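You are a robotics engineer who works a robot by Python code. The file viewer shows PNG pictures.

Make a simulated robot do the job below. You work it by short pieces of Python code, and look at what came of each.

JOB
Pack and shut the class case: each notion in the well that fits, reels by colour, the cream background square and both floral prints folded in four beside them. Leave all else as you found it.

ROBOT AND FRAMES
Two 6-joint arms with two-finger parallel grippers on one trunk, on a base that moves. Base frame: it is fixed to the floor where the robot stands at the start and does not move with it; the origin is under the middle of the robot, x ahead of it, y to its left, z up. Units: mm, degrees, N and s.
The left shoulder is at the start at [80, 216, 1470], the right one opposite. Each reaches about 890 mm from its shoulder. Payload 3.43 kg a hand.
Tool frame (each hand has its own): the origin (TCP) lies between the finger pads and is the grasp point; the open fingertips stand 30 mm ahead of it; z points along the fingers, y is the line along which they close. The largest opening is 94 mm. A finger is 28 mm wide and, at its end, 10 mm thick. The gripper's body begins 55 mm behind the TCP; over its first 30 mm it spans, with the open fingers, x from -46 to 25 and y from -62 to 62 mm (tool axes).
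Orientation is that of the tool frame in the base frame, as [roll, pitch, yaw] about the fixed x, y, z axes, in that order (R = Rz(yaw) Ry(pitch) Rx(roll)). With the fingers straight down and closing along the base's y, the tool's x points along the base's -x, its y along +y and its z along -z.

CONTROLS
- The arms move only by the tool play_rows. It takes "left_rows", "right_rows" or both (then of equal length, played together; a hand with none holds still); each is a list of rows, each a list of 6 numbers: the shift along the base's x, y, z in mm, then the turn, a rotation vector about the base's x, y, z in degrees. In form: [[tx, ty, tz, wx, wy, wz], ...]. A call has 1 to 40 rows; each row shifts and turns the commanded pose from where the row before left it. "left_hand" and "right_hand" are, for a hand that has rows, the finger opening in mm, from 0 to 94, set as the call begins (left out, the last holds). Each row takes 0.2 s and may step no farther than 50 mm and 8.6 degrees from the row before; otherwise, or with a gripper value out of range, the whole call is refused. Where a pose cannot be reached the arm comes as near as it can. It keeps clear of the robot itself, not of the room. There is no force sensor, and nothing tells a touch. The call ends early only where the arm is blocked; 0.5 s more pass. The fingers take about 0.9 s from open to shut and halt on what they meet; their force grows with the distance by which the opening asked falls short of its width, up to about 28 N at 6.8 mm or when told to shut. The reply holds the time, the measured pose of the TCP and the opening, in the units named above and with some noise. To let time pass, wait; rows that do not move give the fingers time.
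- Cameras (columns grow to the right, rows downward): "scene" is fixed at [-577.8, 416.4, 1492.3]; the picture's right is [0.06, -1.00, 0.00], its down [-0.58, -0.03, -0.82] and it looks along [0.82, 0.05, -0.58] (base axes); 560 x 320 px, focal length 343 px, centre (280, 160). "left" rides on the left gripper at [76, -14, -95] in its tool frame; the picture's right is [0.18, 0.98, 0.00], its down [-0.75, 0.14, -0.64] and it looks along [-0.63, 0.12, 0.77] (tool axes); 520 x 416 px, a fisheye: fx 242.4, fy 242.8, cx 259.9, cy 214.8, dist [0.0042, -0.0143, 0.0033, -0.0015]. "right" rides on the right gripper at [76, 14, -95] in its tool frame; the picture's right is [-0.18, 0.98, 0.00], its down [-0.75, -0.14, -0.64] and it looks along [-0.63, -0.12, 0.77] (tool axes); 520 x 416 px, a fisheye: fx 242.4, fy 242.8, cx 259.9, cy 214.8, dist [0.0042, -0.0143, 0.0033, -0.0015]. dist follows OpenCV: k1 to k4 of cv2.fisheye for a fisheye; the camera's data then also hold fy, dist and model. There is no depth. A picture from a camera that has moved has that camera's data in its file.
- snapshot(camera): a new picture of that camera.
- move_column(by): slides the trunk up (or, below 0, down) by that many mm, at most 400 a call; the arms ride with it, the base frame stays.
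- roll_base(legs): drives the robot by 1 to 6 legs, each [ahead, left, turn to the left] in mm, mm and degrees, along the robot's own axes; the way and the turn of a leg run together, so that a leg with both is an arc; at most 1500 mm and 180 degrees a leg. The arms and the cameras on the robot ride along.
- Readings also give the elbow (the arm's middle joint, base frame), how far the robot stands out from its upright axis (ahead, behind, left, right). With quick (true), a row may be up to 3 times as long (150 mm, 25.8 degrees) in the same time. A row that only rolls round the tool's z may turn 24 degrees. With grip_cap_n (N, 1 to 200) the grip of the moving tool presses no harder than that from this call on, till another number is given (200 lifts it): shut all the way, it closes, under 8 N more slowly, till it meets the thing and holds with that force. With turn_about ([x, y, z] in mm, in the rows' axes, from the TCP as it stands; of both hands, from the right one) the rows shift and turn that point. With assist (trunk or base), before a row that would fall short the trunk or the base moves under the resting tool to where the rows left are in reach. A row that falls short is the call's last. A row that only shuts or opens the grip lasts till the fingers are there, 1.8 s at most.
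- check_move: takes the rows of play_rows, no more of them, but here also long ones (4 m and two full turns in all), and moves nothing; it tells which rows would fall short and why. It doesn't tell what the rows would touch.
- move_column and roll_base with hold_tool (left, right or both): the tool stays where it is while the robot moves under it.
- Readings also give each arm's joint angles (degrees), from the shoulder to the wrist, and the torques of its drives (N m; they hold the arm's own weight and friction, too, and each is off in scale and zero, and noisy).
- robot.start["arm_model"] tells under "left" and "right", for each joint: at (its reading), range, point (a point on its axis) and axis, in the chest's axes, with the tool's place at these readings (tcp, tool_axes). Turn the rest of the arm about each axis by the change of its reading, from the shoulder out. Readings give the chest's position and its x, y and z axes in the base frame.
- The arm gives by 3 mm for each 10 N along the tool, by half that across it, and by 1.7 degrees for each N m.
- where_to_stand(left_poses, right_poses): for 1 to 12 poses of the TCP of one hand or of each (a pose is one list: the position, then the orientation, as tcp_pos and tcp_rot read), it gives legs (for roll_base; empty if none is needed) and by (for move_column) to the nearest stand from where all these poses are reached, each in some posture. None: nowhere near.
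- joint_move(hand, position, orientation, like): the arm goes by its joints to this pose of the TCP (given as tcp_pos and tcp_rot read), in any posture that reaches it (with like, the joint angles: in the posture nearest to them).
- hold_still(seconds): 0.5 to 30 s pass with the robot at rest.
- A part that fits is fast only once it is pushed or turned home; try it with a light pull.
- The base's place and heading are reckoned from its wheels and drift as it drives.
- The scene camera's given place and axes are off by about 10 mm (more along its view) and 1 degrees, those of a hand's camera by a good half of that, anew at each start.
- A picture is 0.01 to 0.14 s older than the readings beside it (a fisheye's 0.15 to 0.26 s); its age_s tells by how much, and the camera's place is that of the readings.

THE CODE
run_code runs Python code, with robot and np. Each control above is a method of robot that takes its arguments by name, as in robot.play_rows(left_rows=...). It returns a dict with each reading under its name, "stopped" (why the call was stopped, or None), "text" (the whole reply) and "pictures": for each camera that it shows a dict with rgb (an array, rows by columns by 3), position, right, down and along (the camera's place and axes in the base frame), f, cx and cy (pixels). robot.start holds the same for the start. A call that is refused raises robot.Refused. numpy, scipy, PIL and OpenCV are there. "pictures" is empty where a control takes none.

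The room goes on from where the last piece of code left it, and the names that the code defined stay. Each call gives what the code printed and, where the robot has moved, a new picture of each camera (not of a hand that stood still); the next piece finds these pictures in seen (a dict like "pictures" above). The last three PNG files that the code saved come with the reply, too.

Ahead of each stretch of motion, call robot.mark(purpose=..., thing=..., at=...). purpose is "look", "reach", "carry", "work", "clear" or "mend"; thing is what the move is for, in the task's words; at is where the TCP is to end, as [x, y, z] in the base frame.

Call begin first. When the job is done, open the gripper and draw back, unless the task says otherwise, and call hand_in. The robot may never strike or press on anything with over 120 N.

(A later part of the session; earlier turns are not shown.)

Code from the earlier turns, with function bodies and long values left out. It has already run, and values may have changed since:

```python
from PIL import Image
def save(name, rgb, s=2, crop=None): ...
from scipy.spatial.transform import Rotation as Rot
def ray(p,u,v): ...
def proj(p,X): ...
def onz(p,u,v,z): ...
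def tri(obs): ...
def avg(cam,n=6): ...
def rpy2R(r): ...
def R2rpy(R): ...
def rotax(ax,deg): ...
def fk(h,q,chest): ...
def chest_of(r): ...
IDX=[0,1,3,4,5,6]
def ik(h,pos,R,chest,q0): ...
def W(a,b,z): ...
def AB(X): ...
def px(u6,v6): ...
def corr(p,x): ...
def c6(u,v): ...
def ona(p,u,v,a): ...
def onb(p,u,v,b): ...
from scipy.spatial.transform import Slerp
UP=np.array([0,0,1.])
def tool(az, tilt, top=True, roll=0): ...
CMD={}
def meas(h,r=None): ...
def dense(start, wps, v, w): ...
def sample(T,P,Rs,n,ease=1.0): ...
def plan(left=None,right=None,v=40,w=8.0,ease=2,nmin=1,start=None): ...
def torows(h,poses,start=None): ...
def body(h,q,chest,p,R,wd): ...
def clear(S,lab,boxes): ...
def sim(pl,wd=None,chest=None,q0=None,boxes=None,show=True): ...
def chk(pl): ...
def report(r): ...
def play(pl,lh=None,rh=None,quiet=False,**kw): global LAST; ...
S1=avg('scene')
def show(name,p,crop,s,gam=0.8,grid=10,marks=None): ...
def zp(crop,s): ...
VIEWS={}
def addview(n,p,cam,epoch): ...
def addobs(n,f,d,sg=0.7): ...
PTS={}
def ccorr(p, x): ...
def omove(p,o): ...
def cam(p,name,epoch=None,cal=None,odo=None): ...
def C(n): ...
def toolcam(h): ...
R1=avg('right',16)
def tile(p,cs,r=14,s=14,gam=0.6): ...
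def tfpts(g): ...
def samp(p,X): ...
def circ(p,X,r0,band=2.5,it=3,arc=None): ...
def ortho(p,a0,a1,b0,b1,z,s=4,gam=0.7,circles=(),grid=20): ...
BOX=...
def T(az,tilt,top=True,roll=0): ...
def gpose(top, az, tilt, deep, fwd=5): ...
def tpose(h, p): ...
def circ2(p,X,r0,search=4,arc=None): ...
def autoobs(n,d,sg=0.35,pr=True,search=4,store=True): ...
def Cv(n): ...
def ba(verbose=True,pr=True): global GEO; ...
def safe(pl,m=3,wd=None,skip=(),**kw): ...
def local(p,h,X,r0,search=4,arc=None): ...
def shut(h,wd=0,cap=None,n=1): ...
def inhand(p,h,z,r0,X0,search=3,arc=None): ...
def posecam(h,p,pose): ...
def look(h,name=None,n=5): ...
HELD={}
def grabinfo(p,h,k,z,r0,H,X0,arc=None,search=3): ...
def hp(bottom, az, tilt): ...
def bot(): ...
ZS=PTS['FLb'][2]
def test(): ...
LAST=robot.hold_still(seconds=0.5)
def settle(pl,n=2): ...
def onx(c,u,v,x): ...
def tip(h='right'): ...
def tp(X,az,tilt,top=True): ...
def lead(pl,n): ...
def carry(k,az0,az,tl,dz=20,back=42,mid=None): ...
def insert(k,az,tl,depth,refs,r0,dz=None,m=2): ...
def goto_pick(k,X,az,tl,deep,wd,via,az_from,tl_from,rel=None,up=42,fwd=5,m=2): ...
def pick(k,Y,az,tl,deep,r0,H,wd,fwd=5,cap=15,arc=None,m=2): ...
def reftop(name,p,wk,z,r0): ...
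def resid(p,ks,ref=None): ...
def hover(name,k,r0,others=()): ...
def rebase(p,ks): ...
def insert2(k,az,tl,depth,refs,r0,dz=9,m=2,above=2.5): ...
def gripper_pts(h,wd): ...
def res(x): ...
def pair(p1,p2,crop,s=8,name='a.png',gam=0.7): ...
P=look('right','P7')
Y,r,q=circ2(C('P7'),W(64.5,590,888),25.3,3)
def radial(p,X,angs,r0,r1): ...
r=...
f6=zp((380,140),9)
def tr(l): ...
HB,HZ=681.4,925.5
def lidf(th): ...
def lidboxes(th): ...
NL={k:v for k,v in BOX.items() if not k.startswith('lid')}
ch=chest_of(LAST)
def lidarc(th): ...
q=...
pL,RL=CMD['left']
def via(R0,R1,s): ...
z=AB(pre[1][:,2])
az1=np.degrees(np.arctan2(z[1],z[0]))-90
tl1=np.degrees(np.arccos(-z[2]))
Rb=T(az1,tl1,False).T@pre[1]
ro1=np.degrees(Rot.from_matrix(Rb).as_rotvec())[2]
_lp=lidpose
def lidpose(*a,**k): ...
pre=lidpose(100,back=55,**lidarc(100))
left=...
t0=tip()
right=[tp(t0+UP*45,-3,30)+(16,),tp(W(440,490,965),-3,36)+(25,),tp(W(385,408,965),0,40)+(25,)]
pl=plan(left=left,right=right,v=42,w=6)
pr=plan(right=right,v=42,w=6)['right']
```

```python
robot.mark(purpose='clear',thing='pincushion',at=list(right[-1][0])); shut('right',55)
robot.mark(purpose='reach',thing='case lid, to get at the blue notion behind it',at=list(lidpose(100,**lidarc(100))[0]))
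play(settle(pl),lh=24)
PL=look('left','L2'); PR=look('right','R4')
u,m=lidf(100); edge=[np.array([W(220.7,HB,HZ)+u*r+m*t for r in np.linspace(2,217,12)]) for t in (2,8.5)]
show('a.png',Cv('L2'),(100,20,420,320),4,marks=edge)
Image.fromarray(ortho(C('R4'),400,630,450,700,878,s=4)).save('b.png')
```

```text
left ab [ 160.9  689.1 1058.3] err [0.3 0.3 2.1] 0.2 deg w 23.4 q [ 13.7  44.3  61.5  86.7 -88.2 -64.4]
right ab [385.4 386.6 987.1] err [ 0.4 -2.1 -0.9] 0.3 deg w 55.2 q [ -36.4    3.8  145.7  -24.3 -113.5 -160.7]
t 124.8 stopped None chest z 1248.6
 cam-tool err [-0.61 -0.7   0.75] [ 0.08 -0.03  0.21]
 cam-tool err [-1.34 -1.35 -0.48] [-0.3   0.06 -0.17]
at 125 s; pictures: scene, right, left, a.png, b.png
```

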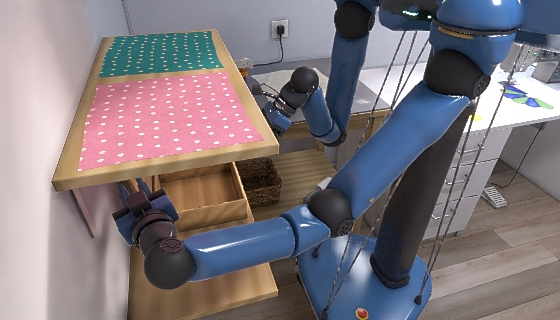

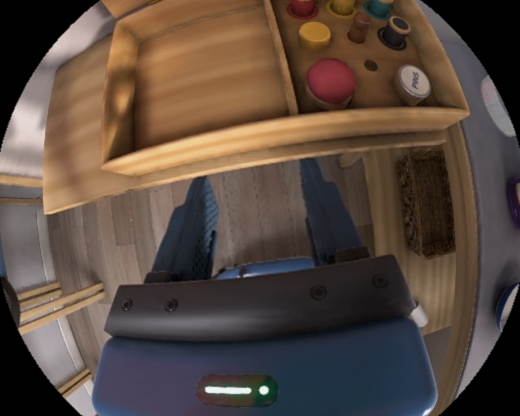

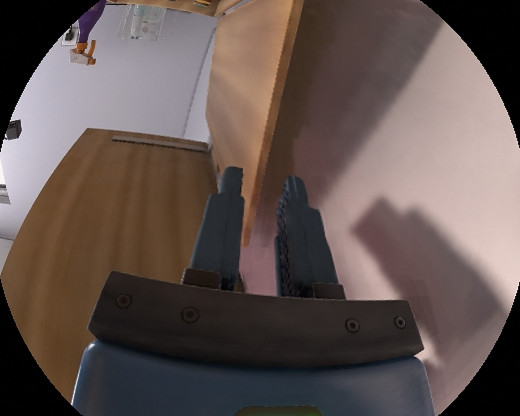

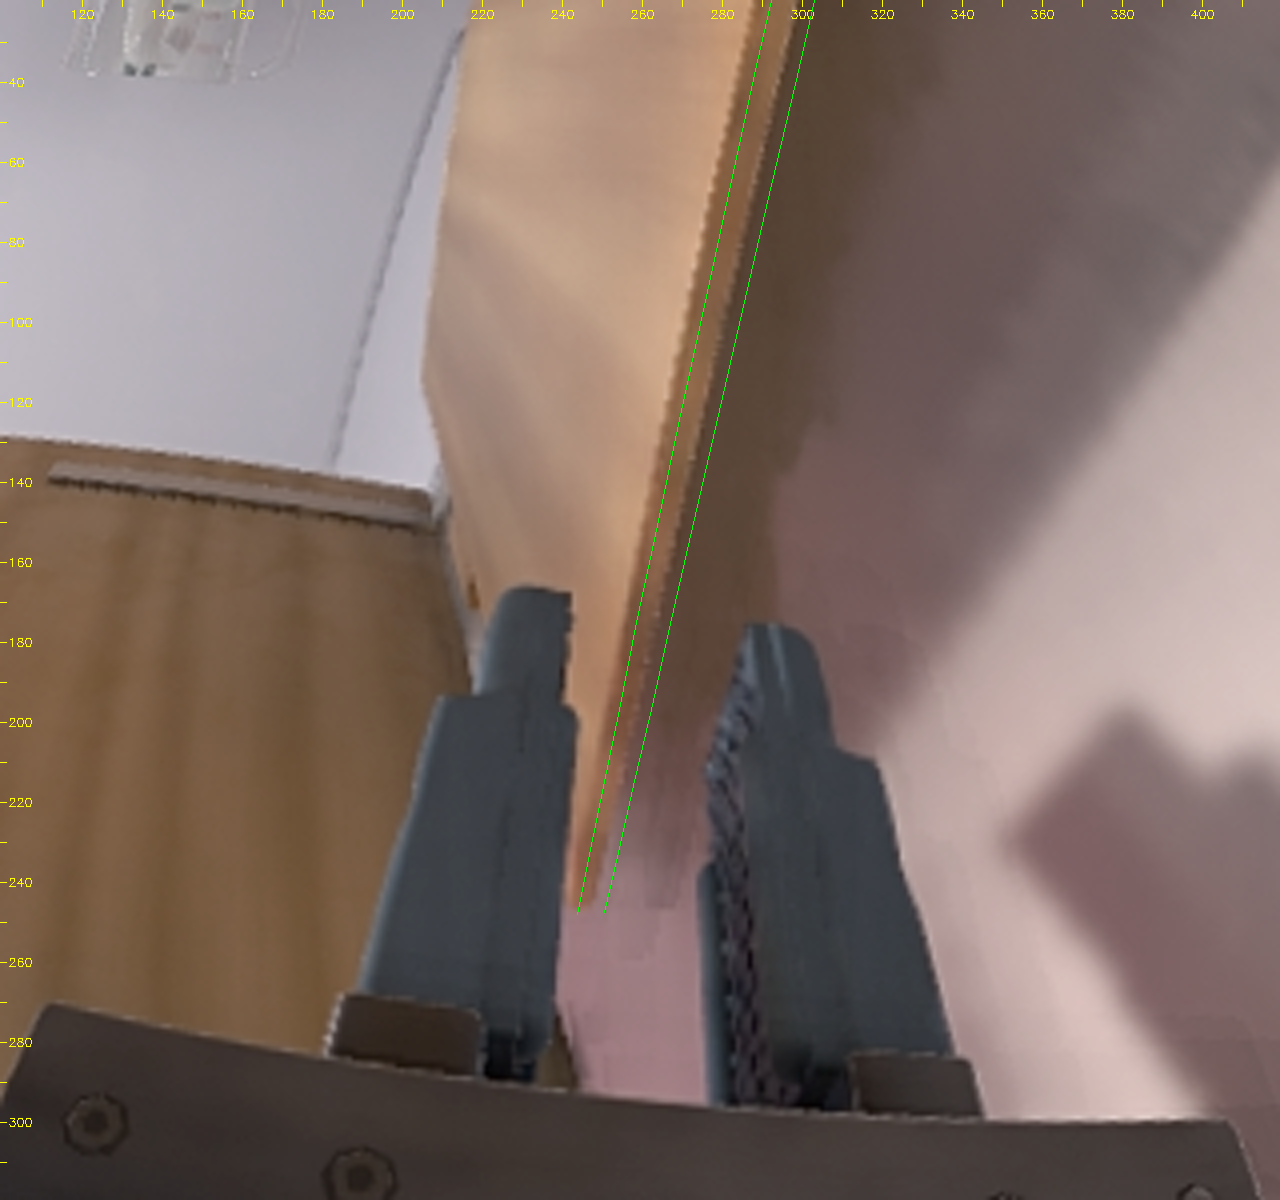

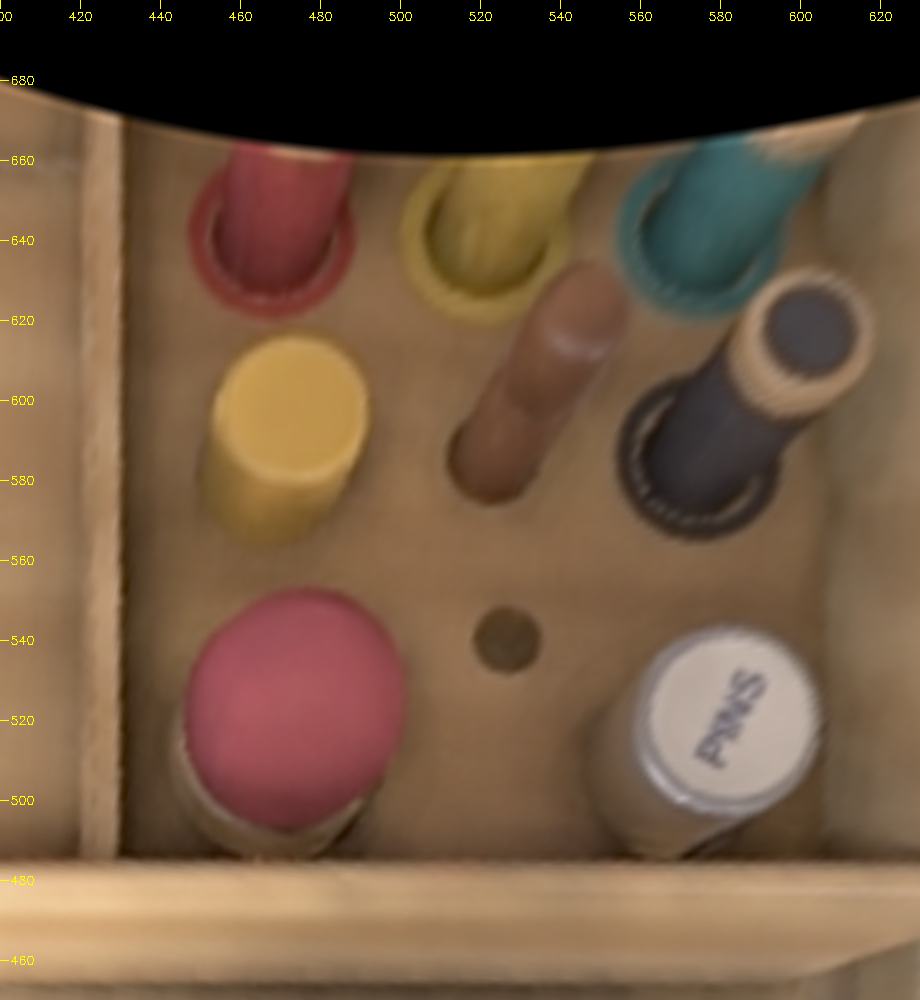

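```python
LOFF=W(0,-2,0)
def LP(th,**k):
    d=lidarc(th); d.update(k); p,R=lidpose(th,**d); return p+LOFF,R
NOLID=[k for k in BOX if k.startswith('lid')]
play(safe(plan(left=[LP(100,back=30),LP(100)],v=16),skip=NOLID,m=2),quiet=True)
robot.mark(purpose='work',thing='case lid, lowered to get at the blue notion',at=list(LP(9)[0]))
wps=[LP(th)+(8 if th>=84 or th<14 else 20,) for th in (96,92,88,84,78,70,60,50,40,30,20,14,9)]
pl=safe(plan(left=wps,v=20,w=7),skip=NOLID,m=2,wd={'left':17})
play(settle(pl),lh=17)
PL=look('left','L3'); PR=look('right','R5'); S2=avg('scene',4)
show('a.png',S2,(90,130,330,300),5)
```

```text
left 6 rows ik 0.0 min [  9.  44.  60.  85. -88. -65.] max [ 13.  45.  61.  87. -83. -65.] {'wall': (3, 'grip', 5)}
left 19 rows ik 0.0 min [   9.    8.   57.   67.  -98. -141.] max [ 10.  46. 108.  92. -76. -66.] {'wall': (5, 'grip', 0), 'cl': (4, 'grip', 18)}
left ab [213.8 542.  954.8] err [-2.3  0.4 -0.6] 0.4 deg w 17.0 q [   8.9    7.9  107.9   68.   -75.8 -141.4]
right ab [382.7 387.9 987. ] err [-2.3 -0.8 -1. ] 0.3 deg w 55.2 q [ -36.4    3.8  145.7  -24.3 -113.5 -160.7]
t 130.9 stopped None chest z 1249.0
 cam-tool err [-1.69 -0.59 -0.79] [ 0.23  0.01 -0.17]
 cam-tool err [-1.6  -1.09 -1.24] [-0.23  0.2  -0.25]
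at 131 s; pictures: scene, left, a.png
```

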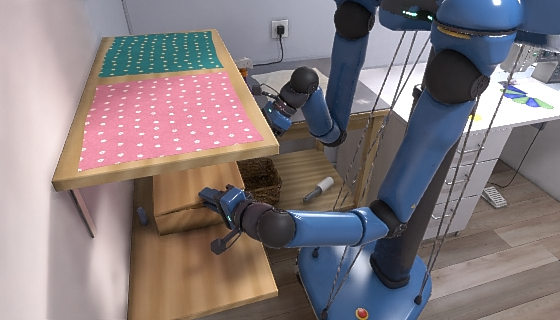

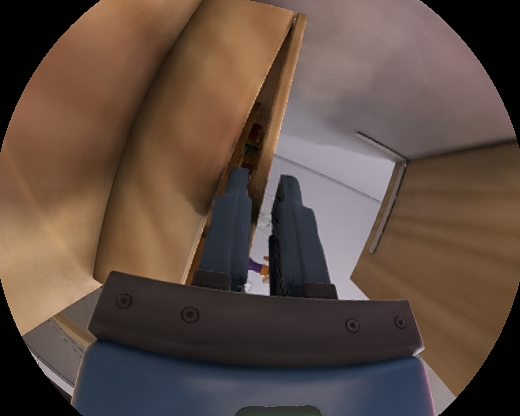

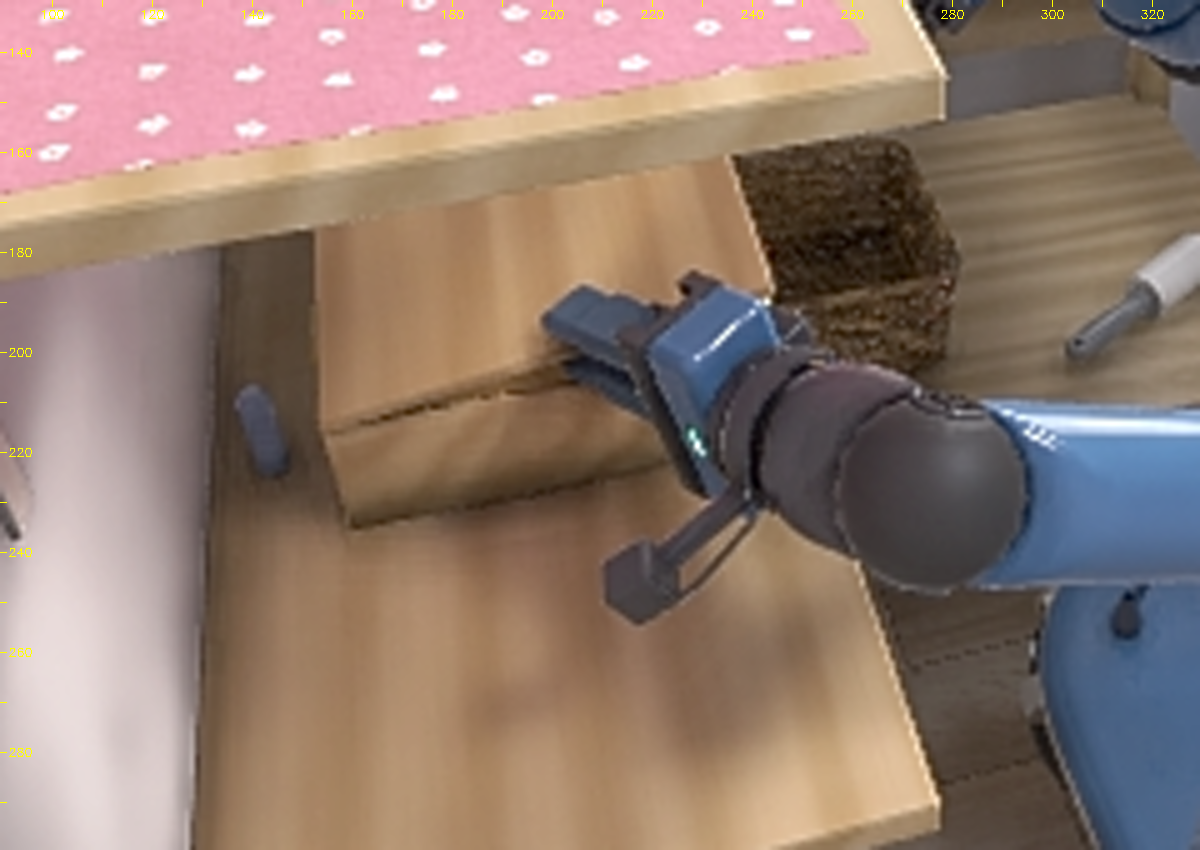

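```python
lidboxes(8)
BOX['lefthand']=((60,252),(440,585),(900,1005))
PTS['blue']=W(279,713,908)
p,R=gpose(PTS['blue'],0,33,5,9)
wps=[tp(W(380,425,988),0,48),tp(W(345,520,986),0,48),tp(W(315,640,968),0,43),tp(W(283,705,950),0,37),tp(W(279,716,940),0,35)]
pl=safe(plan(right=wps,v=42,w=6),wd={'right':30},m=3); sim(pl,show=False)
robot.mark(purpose='reach',thing='blue notion',at=list(p))
play(settle(pl),rh=28)
P=look('right','P8'); Y,r,q=circ2(C('P8'),PTS['blue'],7,5); print(AB(Y),r,q)
show('a.png',P,(170,100,370,290),6,gam=0.6)
Image.fromarray(ortho(C('P8'),200,360,640,780,934,s=6,gam=0.6)).save('b.png')
```

```text
right 11 rows ik 0.0 min [ -37.    4.   70.  -27. -112. -161.] max [ -26.   46.  146.  -14.  -84. -157.] {'lid0': (11, 'grip', 8), 'lid1': (13, 'grip', 8), 'lid11': (12, 'grip', 3), 'lefthand': (0, 'grip', 8)}
Traceback (most recent call last):
  File "code60", line 7, in <module>
    pl=safe(plan(right=wps,v=42,w=6),wd={'right':30},m=3); sim(pl,show=False)
  File "code20", line 61, in safe
    assert all(v[0]>=(max(m,8) if k=='upper' and m>0 else m) for k,v in worst.items()),'too near'
           ~~~^^^^^^^^^^^^^^^^^^^^^^^^^^^^^^^^^^^^^^^^^^^^^^^^^^^^^^^^^^^^^^^^^^^^^^^^
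AssertionError: too near
at 131 s; pictures: none, as the robot has not moved
```

```python
del BOX['lefthand']
pl=safe(plan(right=wps,v=42,w=6),wd={'right':30},m=3); sim(pl,wd={'right':55})
```

```text
right 11 rows ik 0.0 min [ -37.    4.   70.  -27. -112. -161.] max [ -26.   46.  146.  -14.  -84. -157.] {'lid0': (11, 'grip', 8), 'lid1': (13, 'grip', 8), 'lid11': (12, 'grip', 3)}
right 11 rows ikerr 0.0 end [ -25.9   46.1   70.3  -14.4  -84.3 -157.1] 
   min [ -37.    4.   70.  -27. -112. -161.] max [ -26.   46.  146.  -14.  -84. -157.] maxstep 13.0 
   {'lower': (72, 'grip', 10), 'upper': (18, 'ball', 6), 'wall': (16, 'grip', 10), 'cf': (53, 'grip', 3), 'cl': (31, 'grip', 9), 'cb': (23, 'grip', 8), 'lid0': (11, 'grip', 8), 'lid1': (13, 'grip', 8), 'lid2': (15, 'grip', 7), 'lid3': (16, 'grip', 7), 'lid4': (17, 'grip', 6), 'lid5': (16, 'grip', 6), 'lid6': (17, 'grip', 5), 'lid7': (15, 'grip', 5), 'lid8': (18, 'grip', 4), 'lid9': (15, 'grip', 4), 'lid10': (15, 'grip', 3), 'lid11': (12, 'grip', 3)}
   arm-arm 35
at 131 s; pictures: none, as the robot has not moved
```

```python
robot.mark(purpose='reach',thing='blue notion',at=list(p))
play(settle(pl),rh=28)
P=look('right','P8'); Y,r,q=circ2(C('P8'),PTS['blue'],7,5); print(AB(Y),r,q)
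show('a.png',P,(170,100,370,290),6,gam=0.6)
Image.fromarray(ortho(C('P8'),200,360,640,780,934,s=6,gam=0.6)).save('b.png')
```

```text
left ab [214.1 541.3 954.7] err [-2.  -0.3 -0.7] 0.3 deg w 17.0 q [   8.9    7.8  107.9   68.   -75.8 -141.4]
right ab [278.3 697.6 963.6] err [-0.7 -1.2 -1. ] 0.4 deg w 28.5 q [ -26.    45.8   70.6  -14.7  -84.  -156.6]
t 133.6 stopped None chest z 1249.1
 cam-tool err [-0.18 -0.61 -1.75] [ 0.28  0.13 -0.27]
[281.  713.9 908. ] 7.506764535387704 0.20303145258783983
at 134 s; pictures: scene, right, a.png, b.png
```

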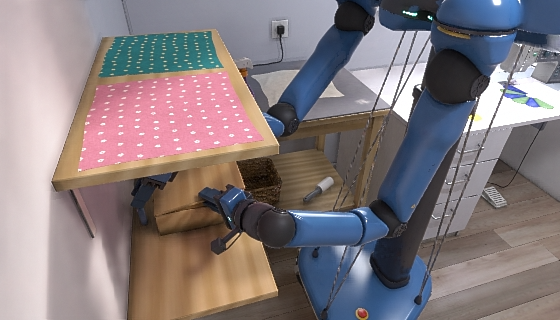

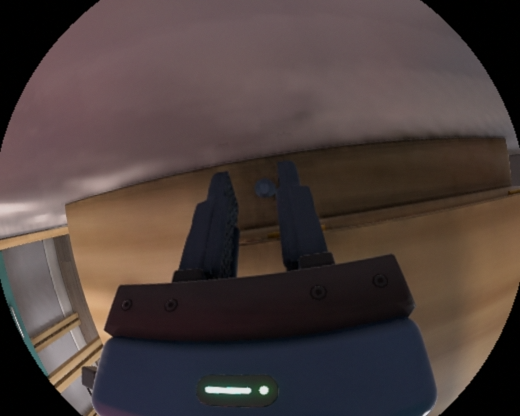

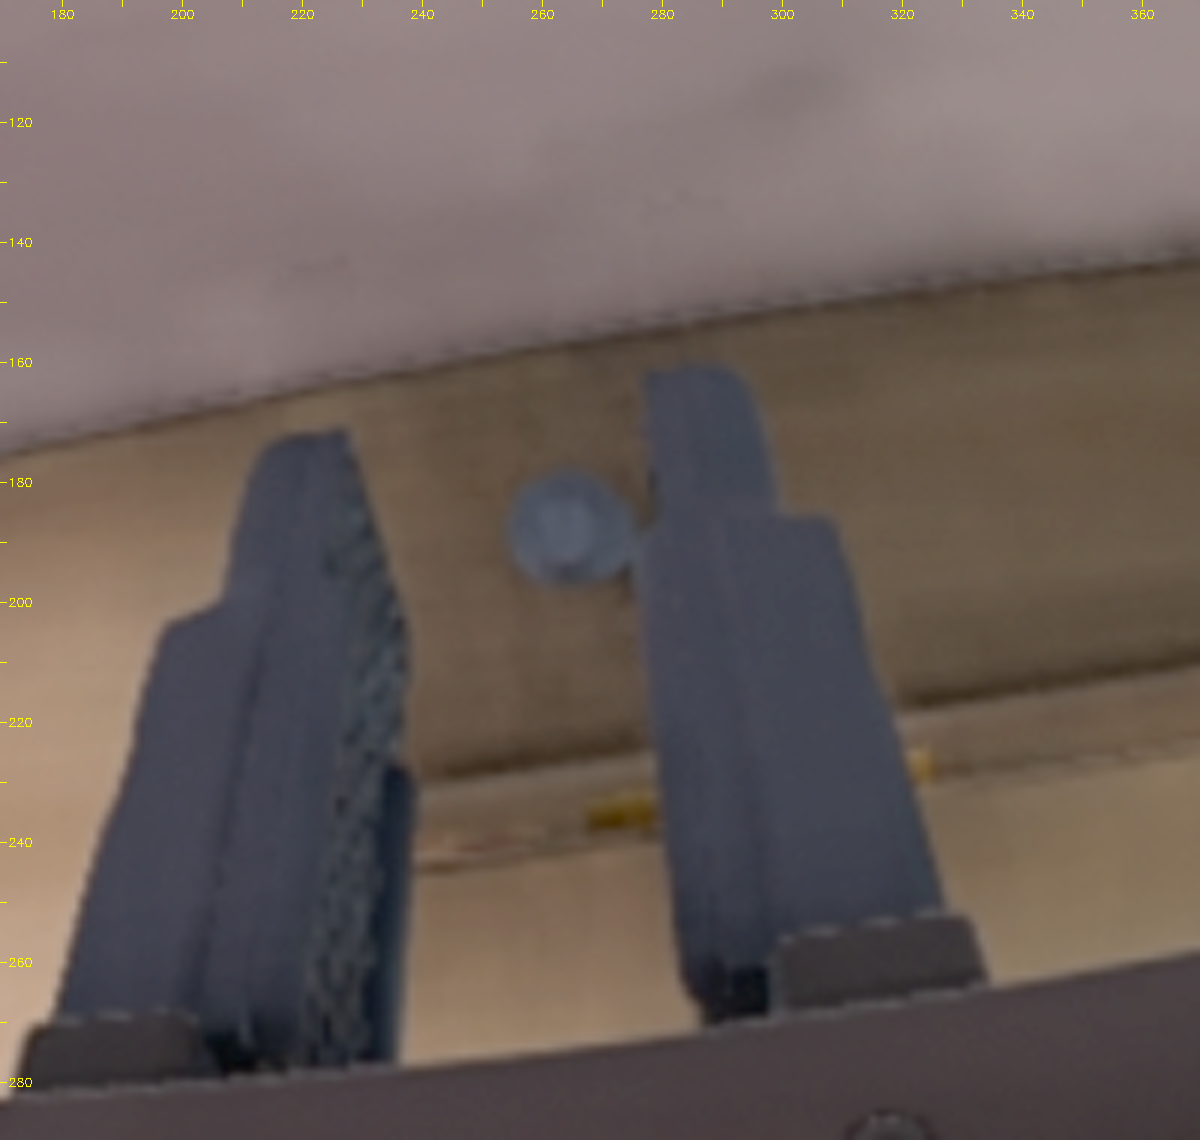

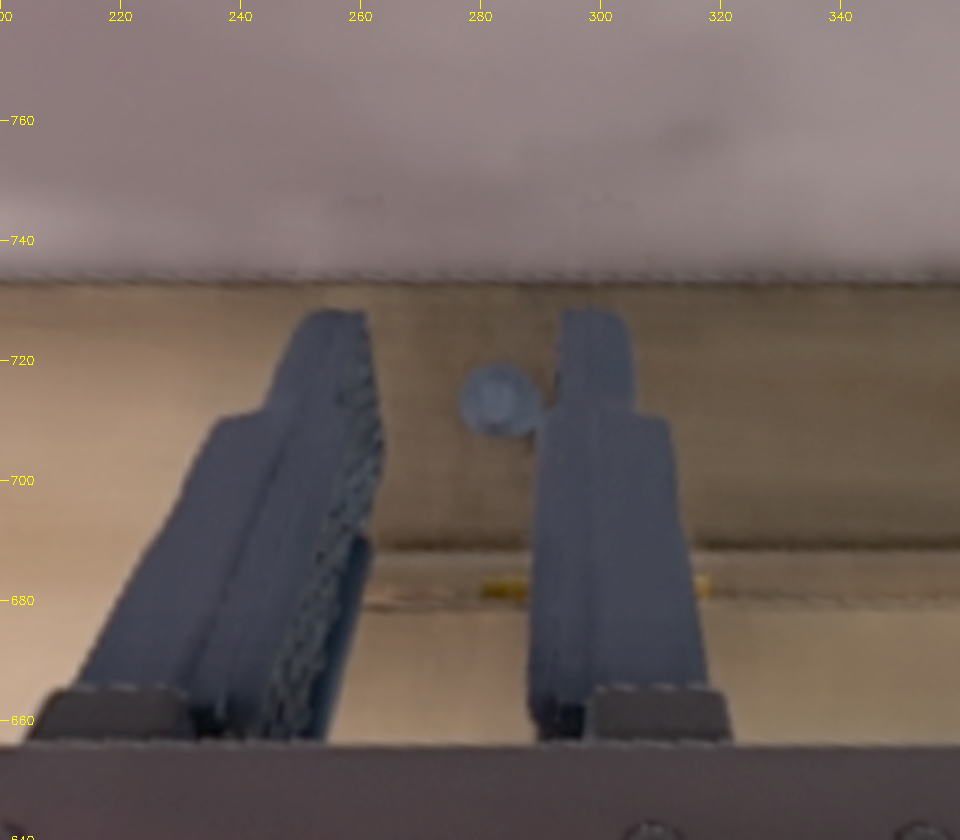

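```python
f=zp((170,100),6); Yt=onz(C('P8'),*f(566,530),909); Yo=onz(C('P8'),*f(569,527),903); print(AB(Yt),AB(Yo))
print([ona(C('P6'),*f6(*uv),280.7) for uv in [(930,555),(885,550),(600,470)]], 'wall',AB(onz(C('P8'),*f(500,345),859)))
lidboxes(6.5)
for k in ('lid0','lid1'): BOX[k]=(BOX[k][0],(BOX[k][1][0],min(BOX[k][1][1],680)),BOX[k][2])
Y=W(280.6,713.8,908); p,R=gpose(Y,0,34,8,9)
play(safe(plan(right=[(p+W(0,1,20),R),(p,R)],v=12),m=2),quiet=True); r=shut('right',0,12,2); report(r)
G=look('right'); Yg,r_,q=circ2(cam(G,'right'),W(280.6,713.8,904),7.2,1.5); print(AB(Yg),r_,q)
show('a.png',G,(215,150,305,230),12,gam=0.5)
```

```text
[280.9 713.7 909. ] [280.9 714.2 903. ]
[array([280.7, 713.9, 913.4]), array([280.7, 713.1, 906.9]), array([280.7, 712.7, 857.2])] wall [271.3 745.9 859. ]
right 6 rows ik 0.0 min [ -26.   46.   64.  -14.  -84. -157.] max [ -25.   47.   70.  -14.  -79. -156.] {'wall': (6, 'grip', 2), 'cb': (9, 'grip', 5), 'lid0': (4, 'grip', 4), 'lid1': (9, 'grip', 5), 'lid2': (4, 'grip', 5), 'lid3': (11, 'grip', 5)}
left ab [214.1 541.3 954.8] err [-2.  -0.3 -0.6] 0.3 deg w 17.0 q [   8.9    7.8  107.9   68.   -75.8 -141.4]
right ab [280.8 704.1 924.2] err [ 0.2 -1.9 -0.7] 0.1 deg w 14.2 q [ -25.4   45.5   64.3  -14.   -78.8 -156. ]
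t 136.8 stopped None chest z 1249.1
 cam-tool err [-1.42 -1.63 -0.51] [-0.04 -0.13  0.04]
[279.1 714.7 904. ] 7.476343118269339 0.4789632166179354
at 137 s; pictures: scene, right, a.png
```

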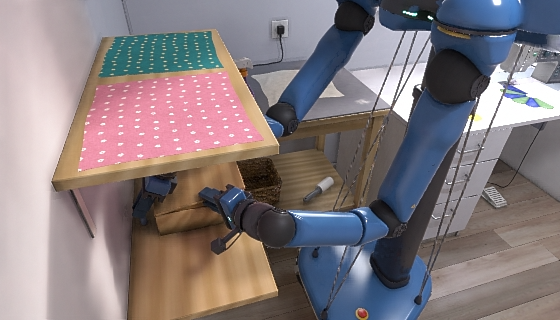

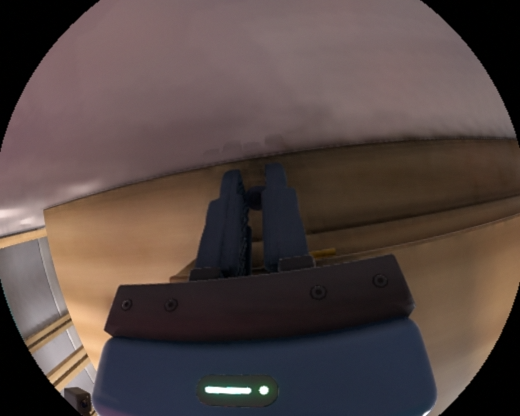

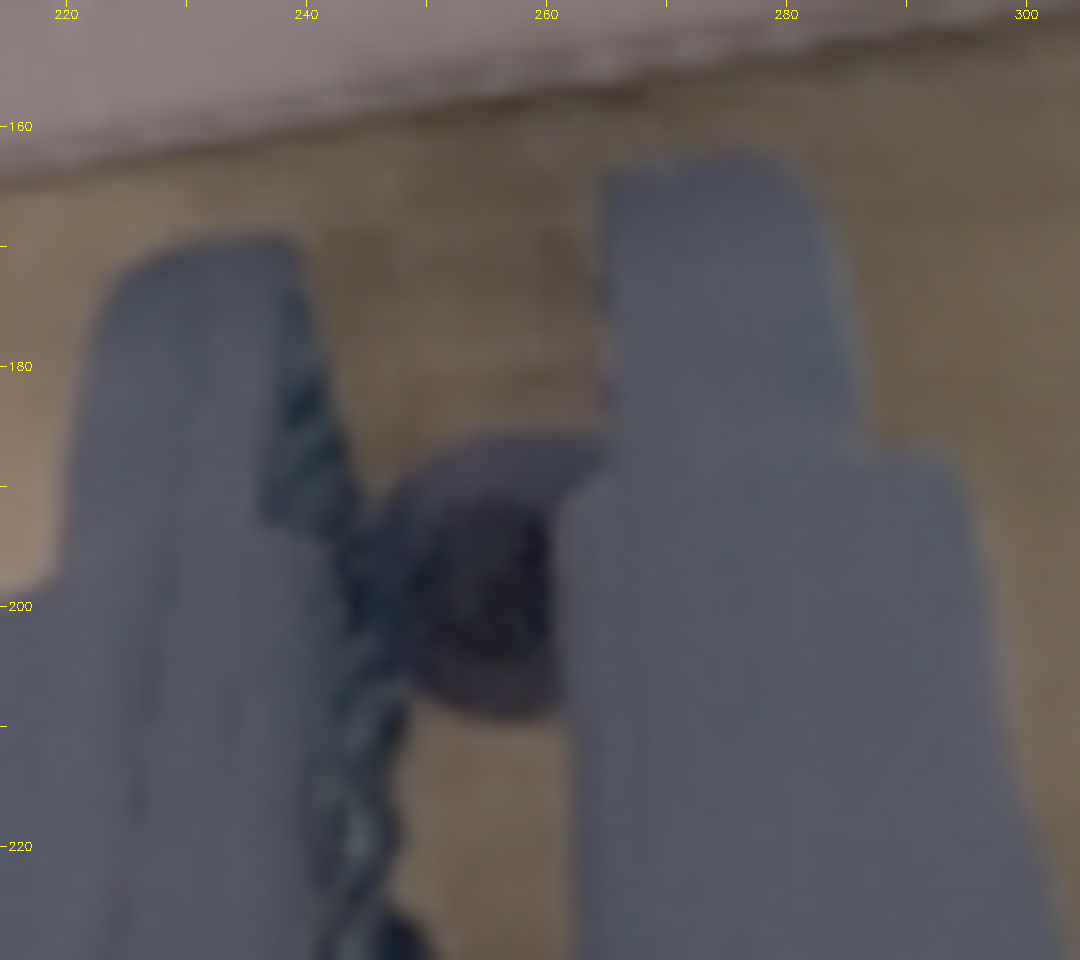

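```python
f=zp((215,150),12); Gc=cam(G,'right'); Yg=(onz(Gc,*f(505,432),903)+onz(Gc,*f(505,724),903))/2
t,R=CMD['right']; tt=R.T@(Yg-t); print(AB(Yg),tt); tt[1]=0
HELD.update(k='blue',top=tt,ax=R.T@UP,H=903-ZS,r=7.2,arc=None); b0=bot(); Gb=G
wps=[hp(b0+UP*35,0,35)+(18,),hp(b0+UP*66+W(2,4,0),0,44),hp(b0+UP*90+W(8,0,0),0,52),hp(W(315,640,966),0,54),hp(W(350,520,976),0,54),hp(W(350,440,975),0,52),hp(W(345,408,955),0,44)]
pl=safe(plan(right=wps,v=42,w=6),m=2); sim(pl)
```

```text
[279.8 714.5 903. ] [-5.2 -0.8 22.9]
right 15 rows ik 0.0 min [ -44.    9.   65.  -33. -115. -162.] max [ -25.   47.  144.  -14.  -78. -156.] {'upper': (14, 'ball', 7), 'wall': (7, 'grip', 0), 'cb': (11, 'grip', 0), 'lid0': (4, 'grip', 0), 'lid1': (13, 'grip', 0), 'lid2': (9, 'grip', 0), 'lid3': (12, 'grip', 0)}
right 15 rows ikerr 0.0 end [ -44.2    9.3  143.9  -32.  -114.6 -159.8] 
   min [ -44.    9.   65.  -33. -115. -162.] max [ -25.   47.  144.  -14.  -78. -156.] maxstep 11.0 
   {'lower': (36, 'grip', 0), 'upper': (14, 'ball', 7), 'wall': (7, 'grip', 0), 'cf': (64, 'fore', 0), 'cl': (24, 'grip', 0), 'cb': (11, 'grip', 0), 'lid0': (4, 'grip', 0), 'lid1': (13, 'grip', 0), 'lid2': (9, 'grip', 0), 'lid3': (12, 'grip', 0), 'lid4': (26, 'grip', 0), 'lid5': (40, 'grip', 0), 'lid6': (51, 'grip', 8), 'lid7': (52, 'grip', 9), 'lid8': (50, 'grip', 9), 'lid9': (50, 'grip', 10), 'lid10': (46, 'fore', 0), 'lid11': (36, 'fore', 0)}
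   arm-arm 50
at 137 s; pictures: none, as the robot has not moved
```

```python
HELD['top']=HELD['top']+CMD['right'][1].T@W(0,-0.3,0)
wps[-1]=hp(W(345,412,958),0,47); pl=safe(plan(right=wps,v=42,w=6),m=2)
robot.mark(purpose='carry',thing='blue notion',at=list(wps[-1][0]))
play(pl); G2=look('right'); pair(Gb,G2,(215,150,305,230),gam=0.5)
print('width',LAST['right_width'], 'most forward point b', max(AB(body('right',np.array(LAST['right_joint angles']),chest_of(LAST),*CMD['right'],14)[0][:,:3])[:,1]))
assert LAST['right_width']>12
robot.mark(purpose='work',thing='case lid, opened again',at=list(LP(100)[0]))
wps=[LP(th)+(8 if th>=88 or th<15 else 20,) for th in (14,20,30,40,50,60,70,78,84,88,92,96,99.5)]
NOLID=[k for k in BOX if k.startswith('lid')]
pl=safe(plan(left=wps,v=20,w=7),skip=NOLID,m=2,wd={'left':17}); play(settle(pl))
PL=look('left','L4'); show('b.png',Cv('L4'),(160,20,380,300),4,marks=[e+LOFF for e in edge])
```

```text
right 15 rows ik 0.0 min [ -45.    8.   65.  -34. -111. -162.] max [ -25.   47.  144.  -14.  -77. -156.] {'wall': (7, 'grip', 0), 'cb': (11, 'grip', 0), 'lid0': (4, 'grip', 0), 'lid1': (13, 'grip', 0), 'lid2': (9, 'grip', 0), 'lid3': (12, 'grip', 0)}
left ab [214.2 541.4 954.8] err [-1.9 -0.2 -0.6] 0.3 deg w 17.0 q [   8.9    7.8  107.9   68.1  -75.8 -141.4]
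right ab [ 344.   388.9 1019.1] err [-1.  -0.6  0.4] 0.3 deg w 14.2 q [ -45.3    7.6  144.5  -33.5 -111.1 -159. ]
t 140.4 stopped None chest z 1249.1
 cam-tool err [-1.4  -0.2   0.53] [-0.09  0.19  0.  ]
width 14.2 most forward point b 420.6205730331276
left 19 rows ik 0.0 min [   9.    8.   57.   67.  -97. -140.] max [ 10.  46. 108.  92. -76. -66.] {'wall': (4, 'grip', 18), 'cl': (6, 'grip', 0)}
left ab [ 214.2  700.3 1054.9] err [ 0.8 -0.4  1.1] 0.3 deg w 16.4 q [  8.5  45.   59.6  85.6 -83.5 -65.7]
right ab [ 344.4  388.5 1018.5] err [-0.6 -1.  -0.2] 0.4 deg w 14.2 q [ -45.3    7.6  144.5  -33.5 -111.1 -159. ]
t 144.7 stopped None chest z 1248.7
 cam-tool err [ 0.43 -0.49  0.15] [-0.15  0.03  0.27]
at 145 s; pictures: scene, right, left, a.png, b.png
```

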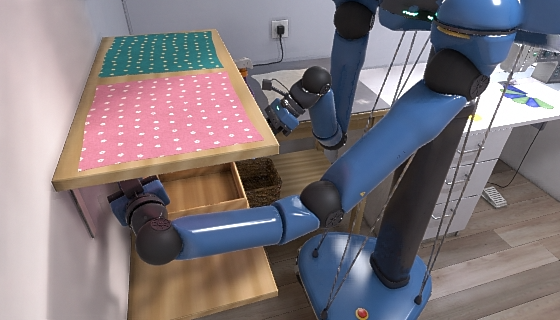

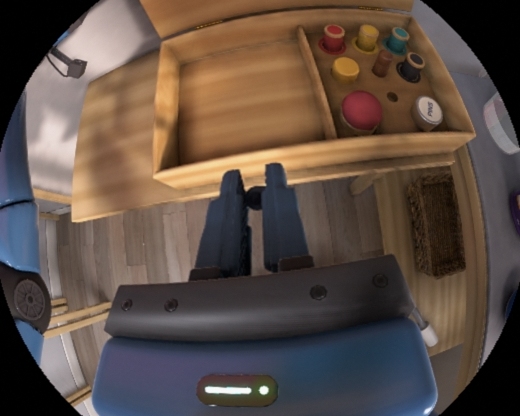

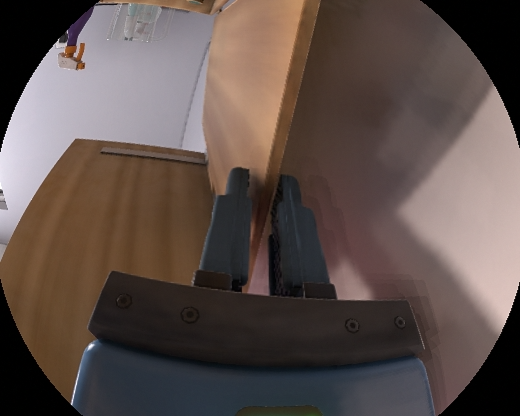

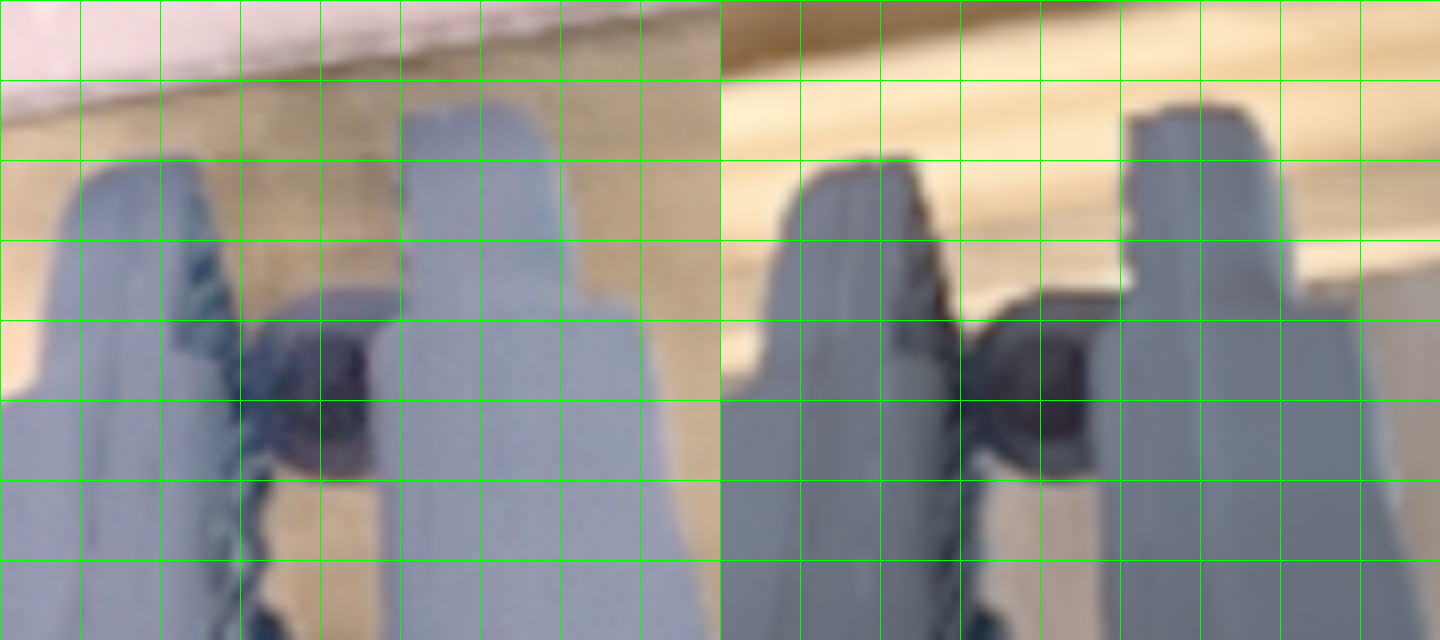

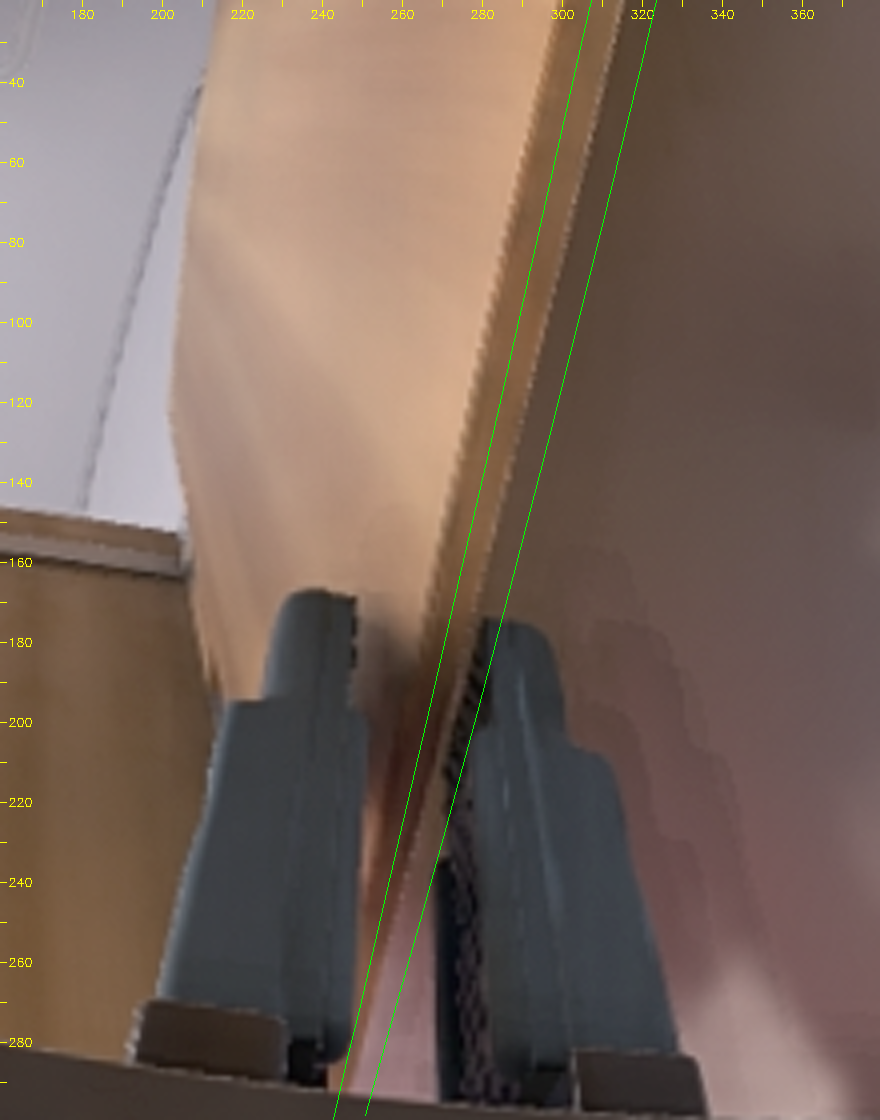

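```python
S3=avg('scene',10); addview('S3',S3,'scene',0); addview('S1',S1,'scene',0)
show('a.png',VIEWS['H9'][0],(300,0,520,416),3.5)
Sx=VIEWS['S1'][0]
show('b.png',S3,(225,40,385,150),9)
show('c.png',R1,(400,30,520,400),4)
```

```text
at 145 s; pictures: a.png, b.png, c.png
```

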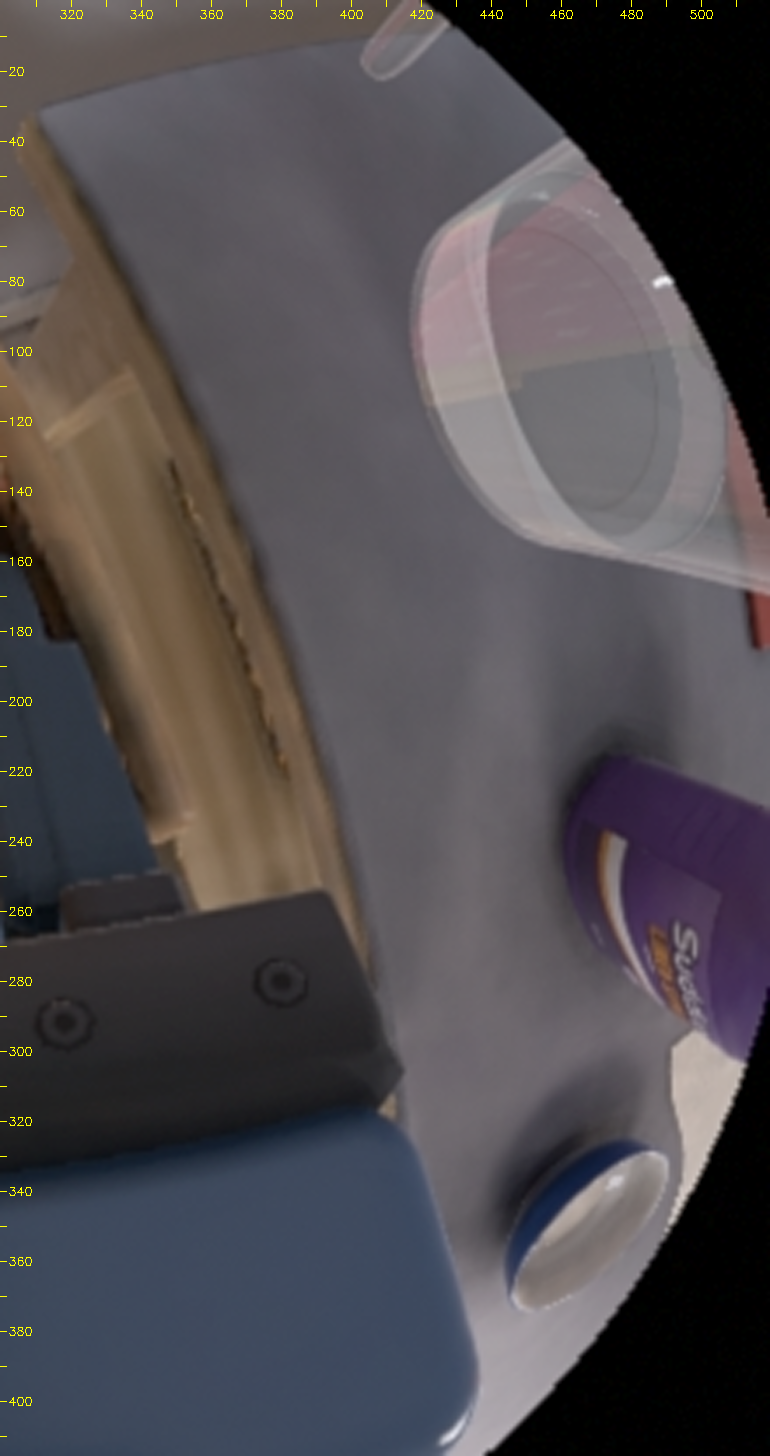

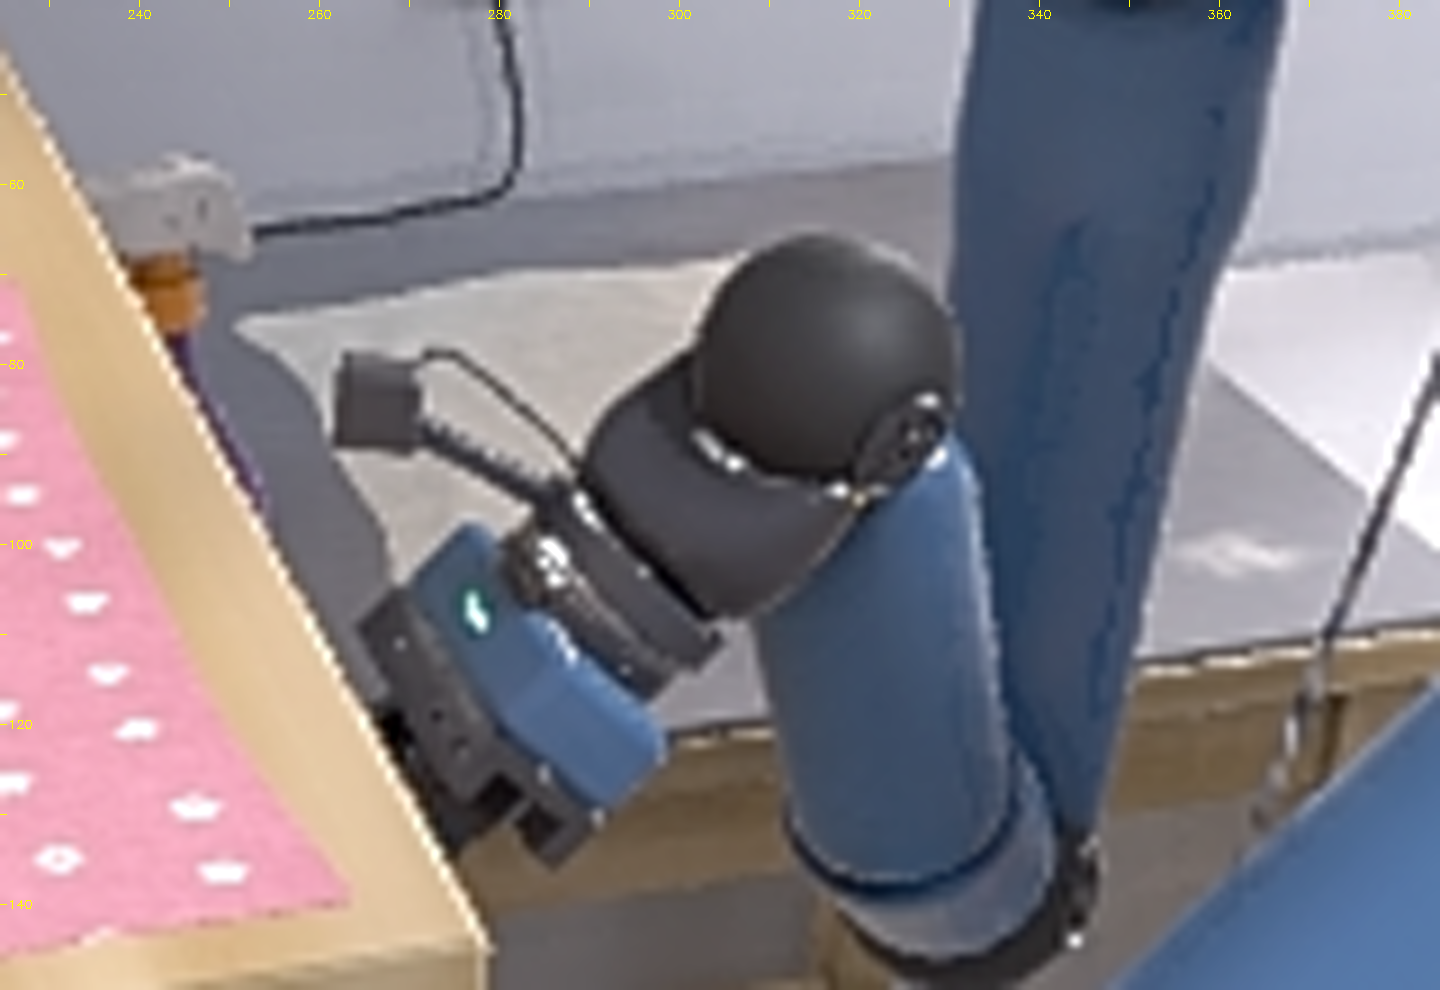

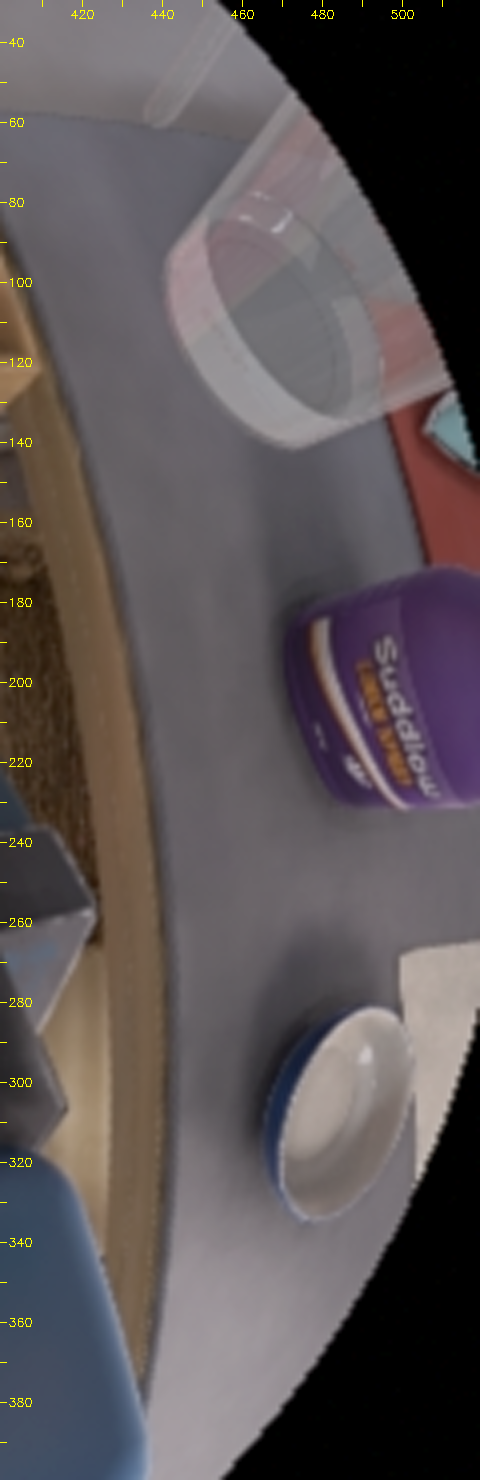

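```python
f9=zp((300,0),3.5); fr=zp((400,30),4); fs=zp((225,40),9); fR0=zp((260,30),4); f7=zp((230,20),7)
print('bowl rim',tr([(C('H9'),*f9(590,1230)),(C('R1'),*fr(345,1113)),(C('R0'),*fR0(955,642)),(C('S0'),190+572/6-.5,20+520/6-.5)]))
print('cream NL',tr([(C('R1'),*fr(400,957)),(C('S0'),190+478/6-.5,20+520/6-.5)]))
print('cream FL',tr([(C('R0'),*fR0(881,968)),(C('S3'),*fs(233,321))]))
for z in (865,875):
    print(z,'table corner',AB(onz(C('H9'),*f9(40,112),z)),'edge',AB(onz(C('H9'),*f9(378,970),z)),AB(onz(C('R1'),*fr(175,1000),z)),AB(onz(C('S3'),*fs(1300,638),z)))
    print('  bottle front',AB(onz(C('H9'),*f9(565,850),z)),AB(onz(C('R1'),*fr(287,680),z)),'sides',AB(onz(C('R1'),*fr(345,800),z)),AB(onz(C('R1'),*fr(320,598),z)))
    print('  cream',[AB(onz(C('S1'),*f7(*uv),z)) for uv in [(147,392),(803,530),(690,398),(275,605)]])
print('nozzle',[ona(C('S3'),*fs(*uv),770) for uv in [(253,250),(190,160)]])
```

```text
bowl rim (array([729. , 195.3, 886.4]), [1.7, 0.4, 4.7, 5.1])
cream NL (array([773.2, 244.3, 877. ]), [0.3, 0.3])
cream FL (array([1122.2,  236.5,  862.4]), [4.3, 4.3])
865 table corner [658.4 606.2 865. ] edge [656.2 365.9 865. ] [652.8 258.4 865. ] [ 650.5 -131.3  865. ]
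  bottle front [729.2 368.4 865. ] [727.8 360.9 865. ] sides [753.7 311.  865. ] [758.2 389.2 865. ]
  cream [array([1122.6,  235.8,  865. ]), array([803. , -98.2, 865. ]), array([1011.7, -115.7,  865. ]), array([797.6, 238.4, 865. ])]
875 table corner [654.5 601.7 875. ] edge [652.5 373.9 875. ] [645.8 261.9 875. ] [ 634.  -120.2  875. ]
  bottle front [721.7 376.2 875. ] [718.3 360.9 875. ] sides [743.3 312.6 875. ] [747.6 388.3 875. ]
  cream [array([1098.7,  241.1,  875. ]), array([784.1, -87.6, 875. ]), array([ 989.5, -104.8,  875. ]), array([778.8, 243.7, 875. ])]
nozzle [array([ 770. ,  305.5, 1042.8]), array([ 770. ,  329.3, 1081.7])]
at 145 s; pictures: none, as the robot has not moved
```

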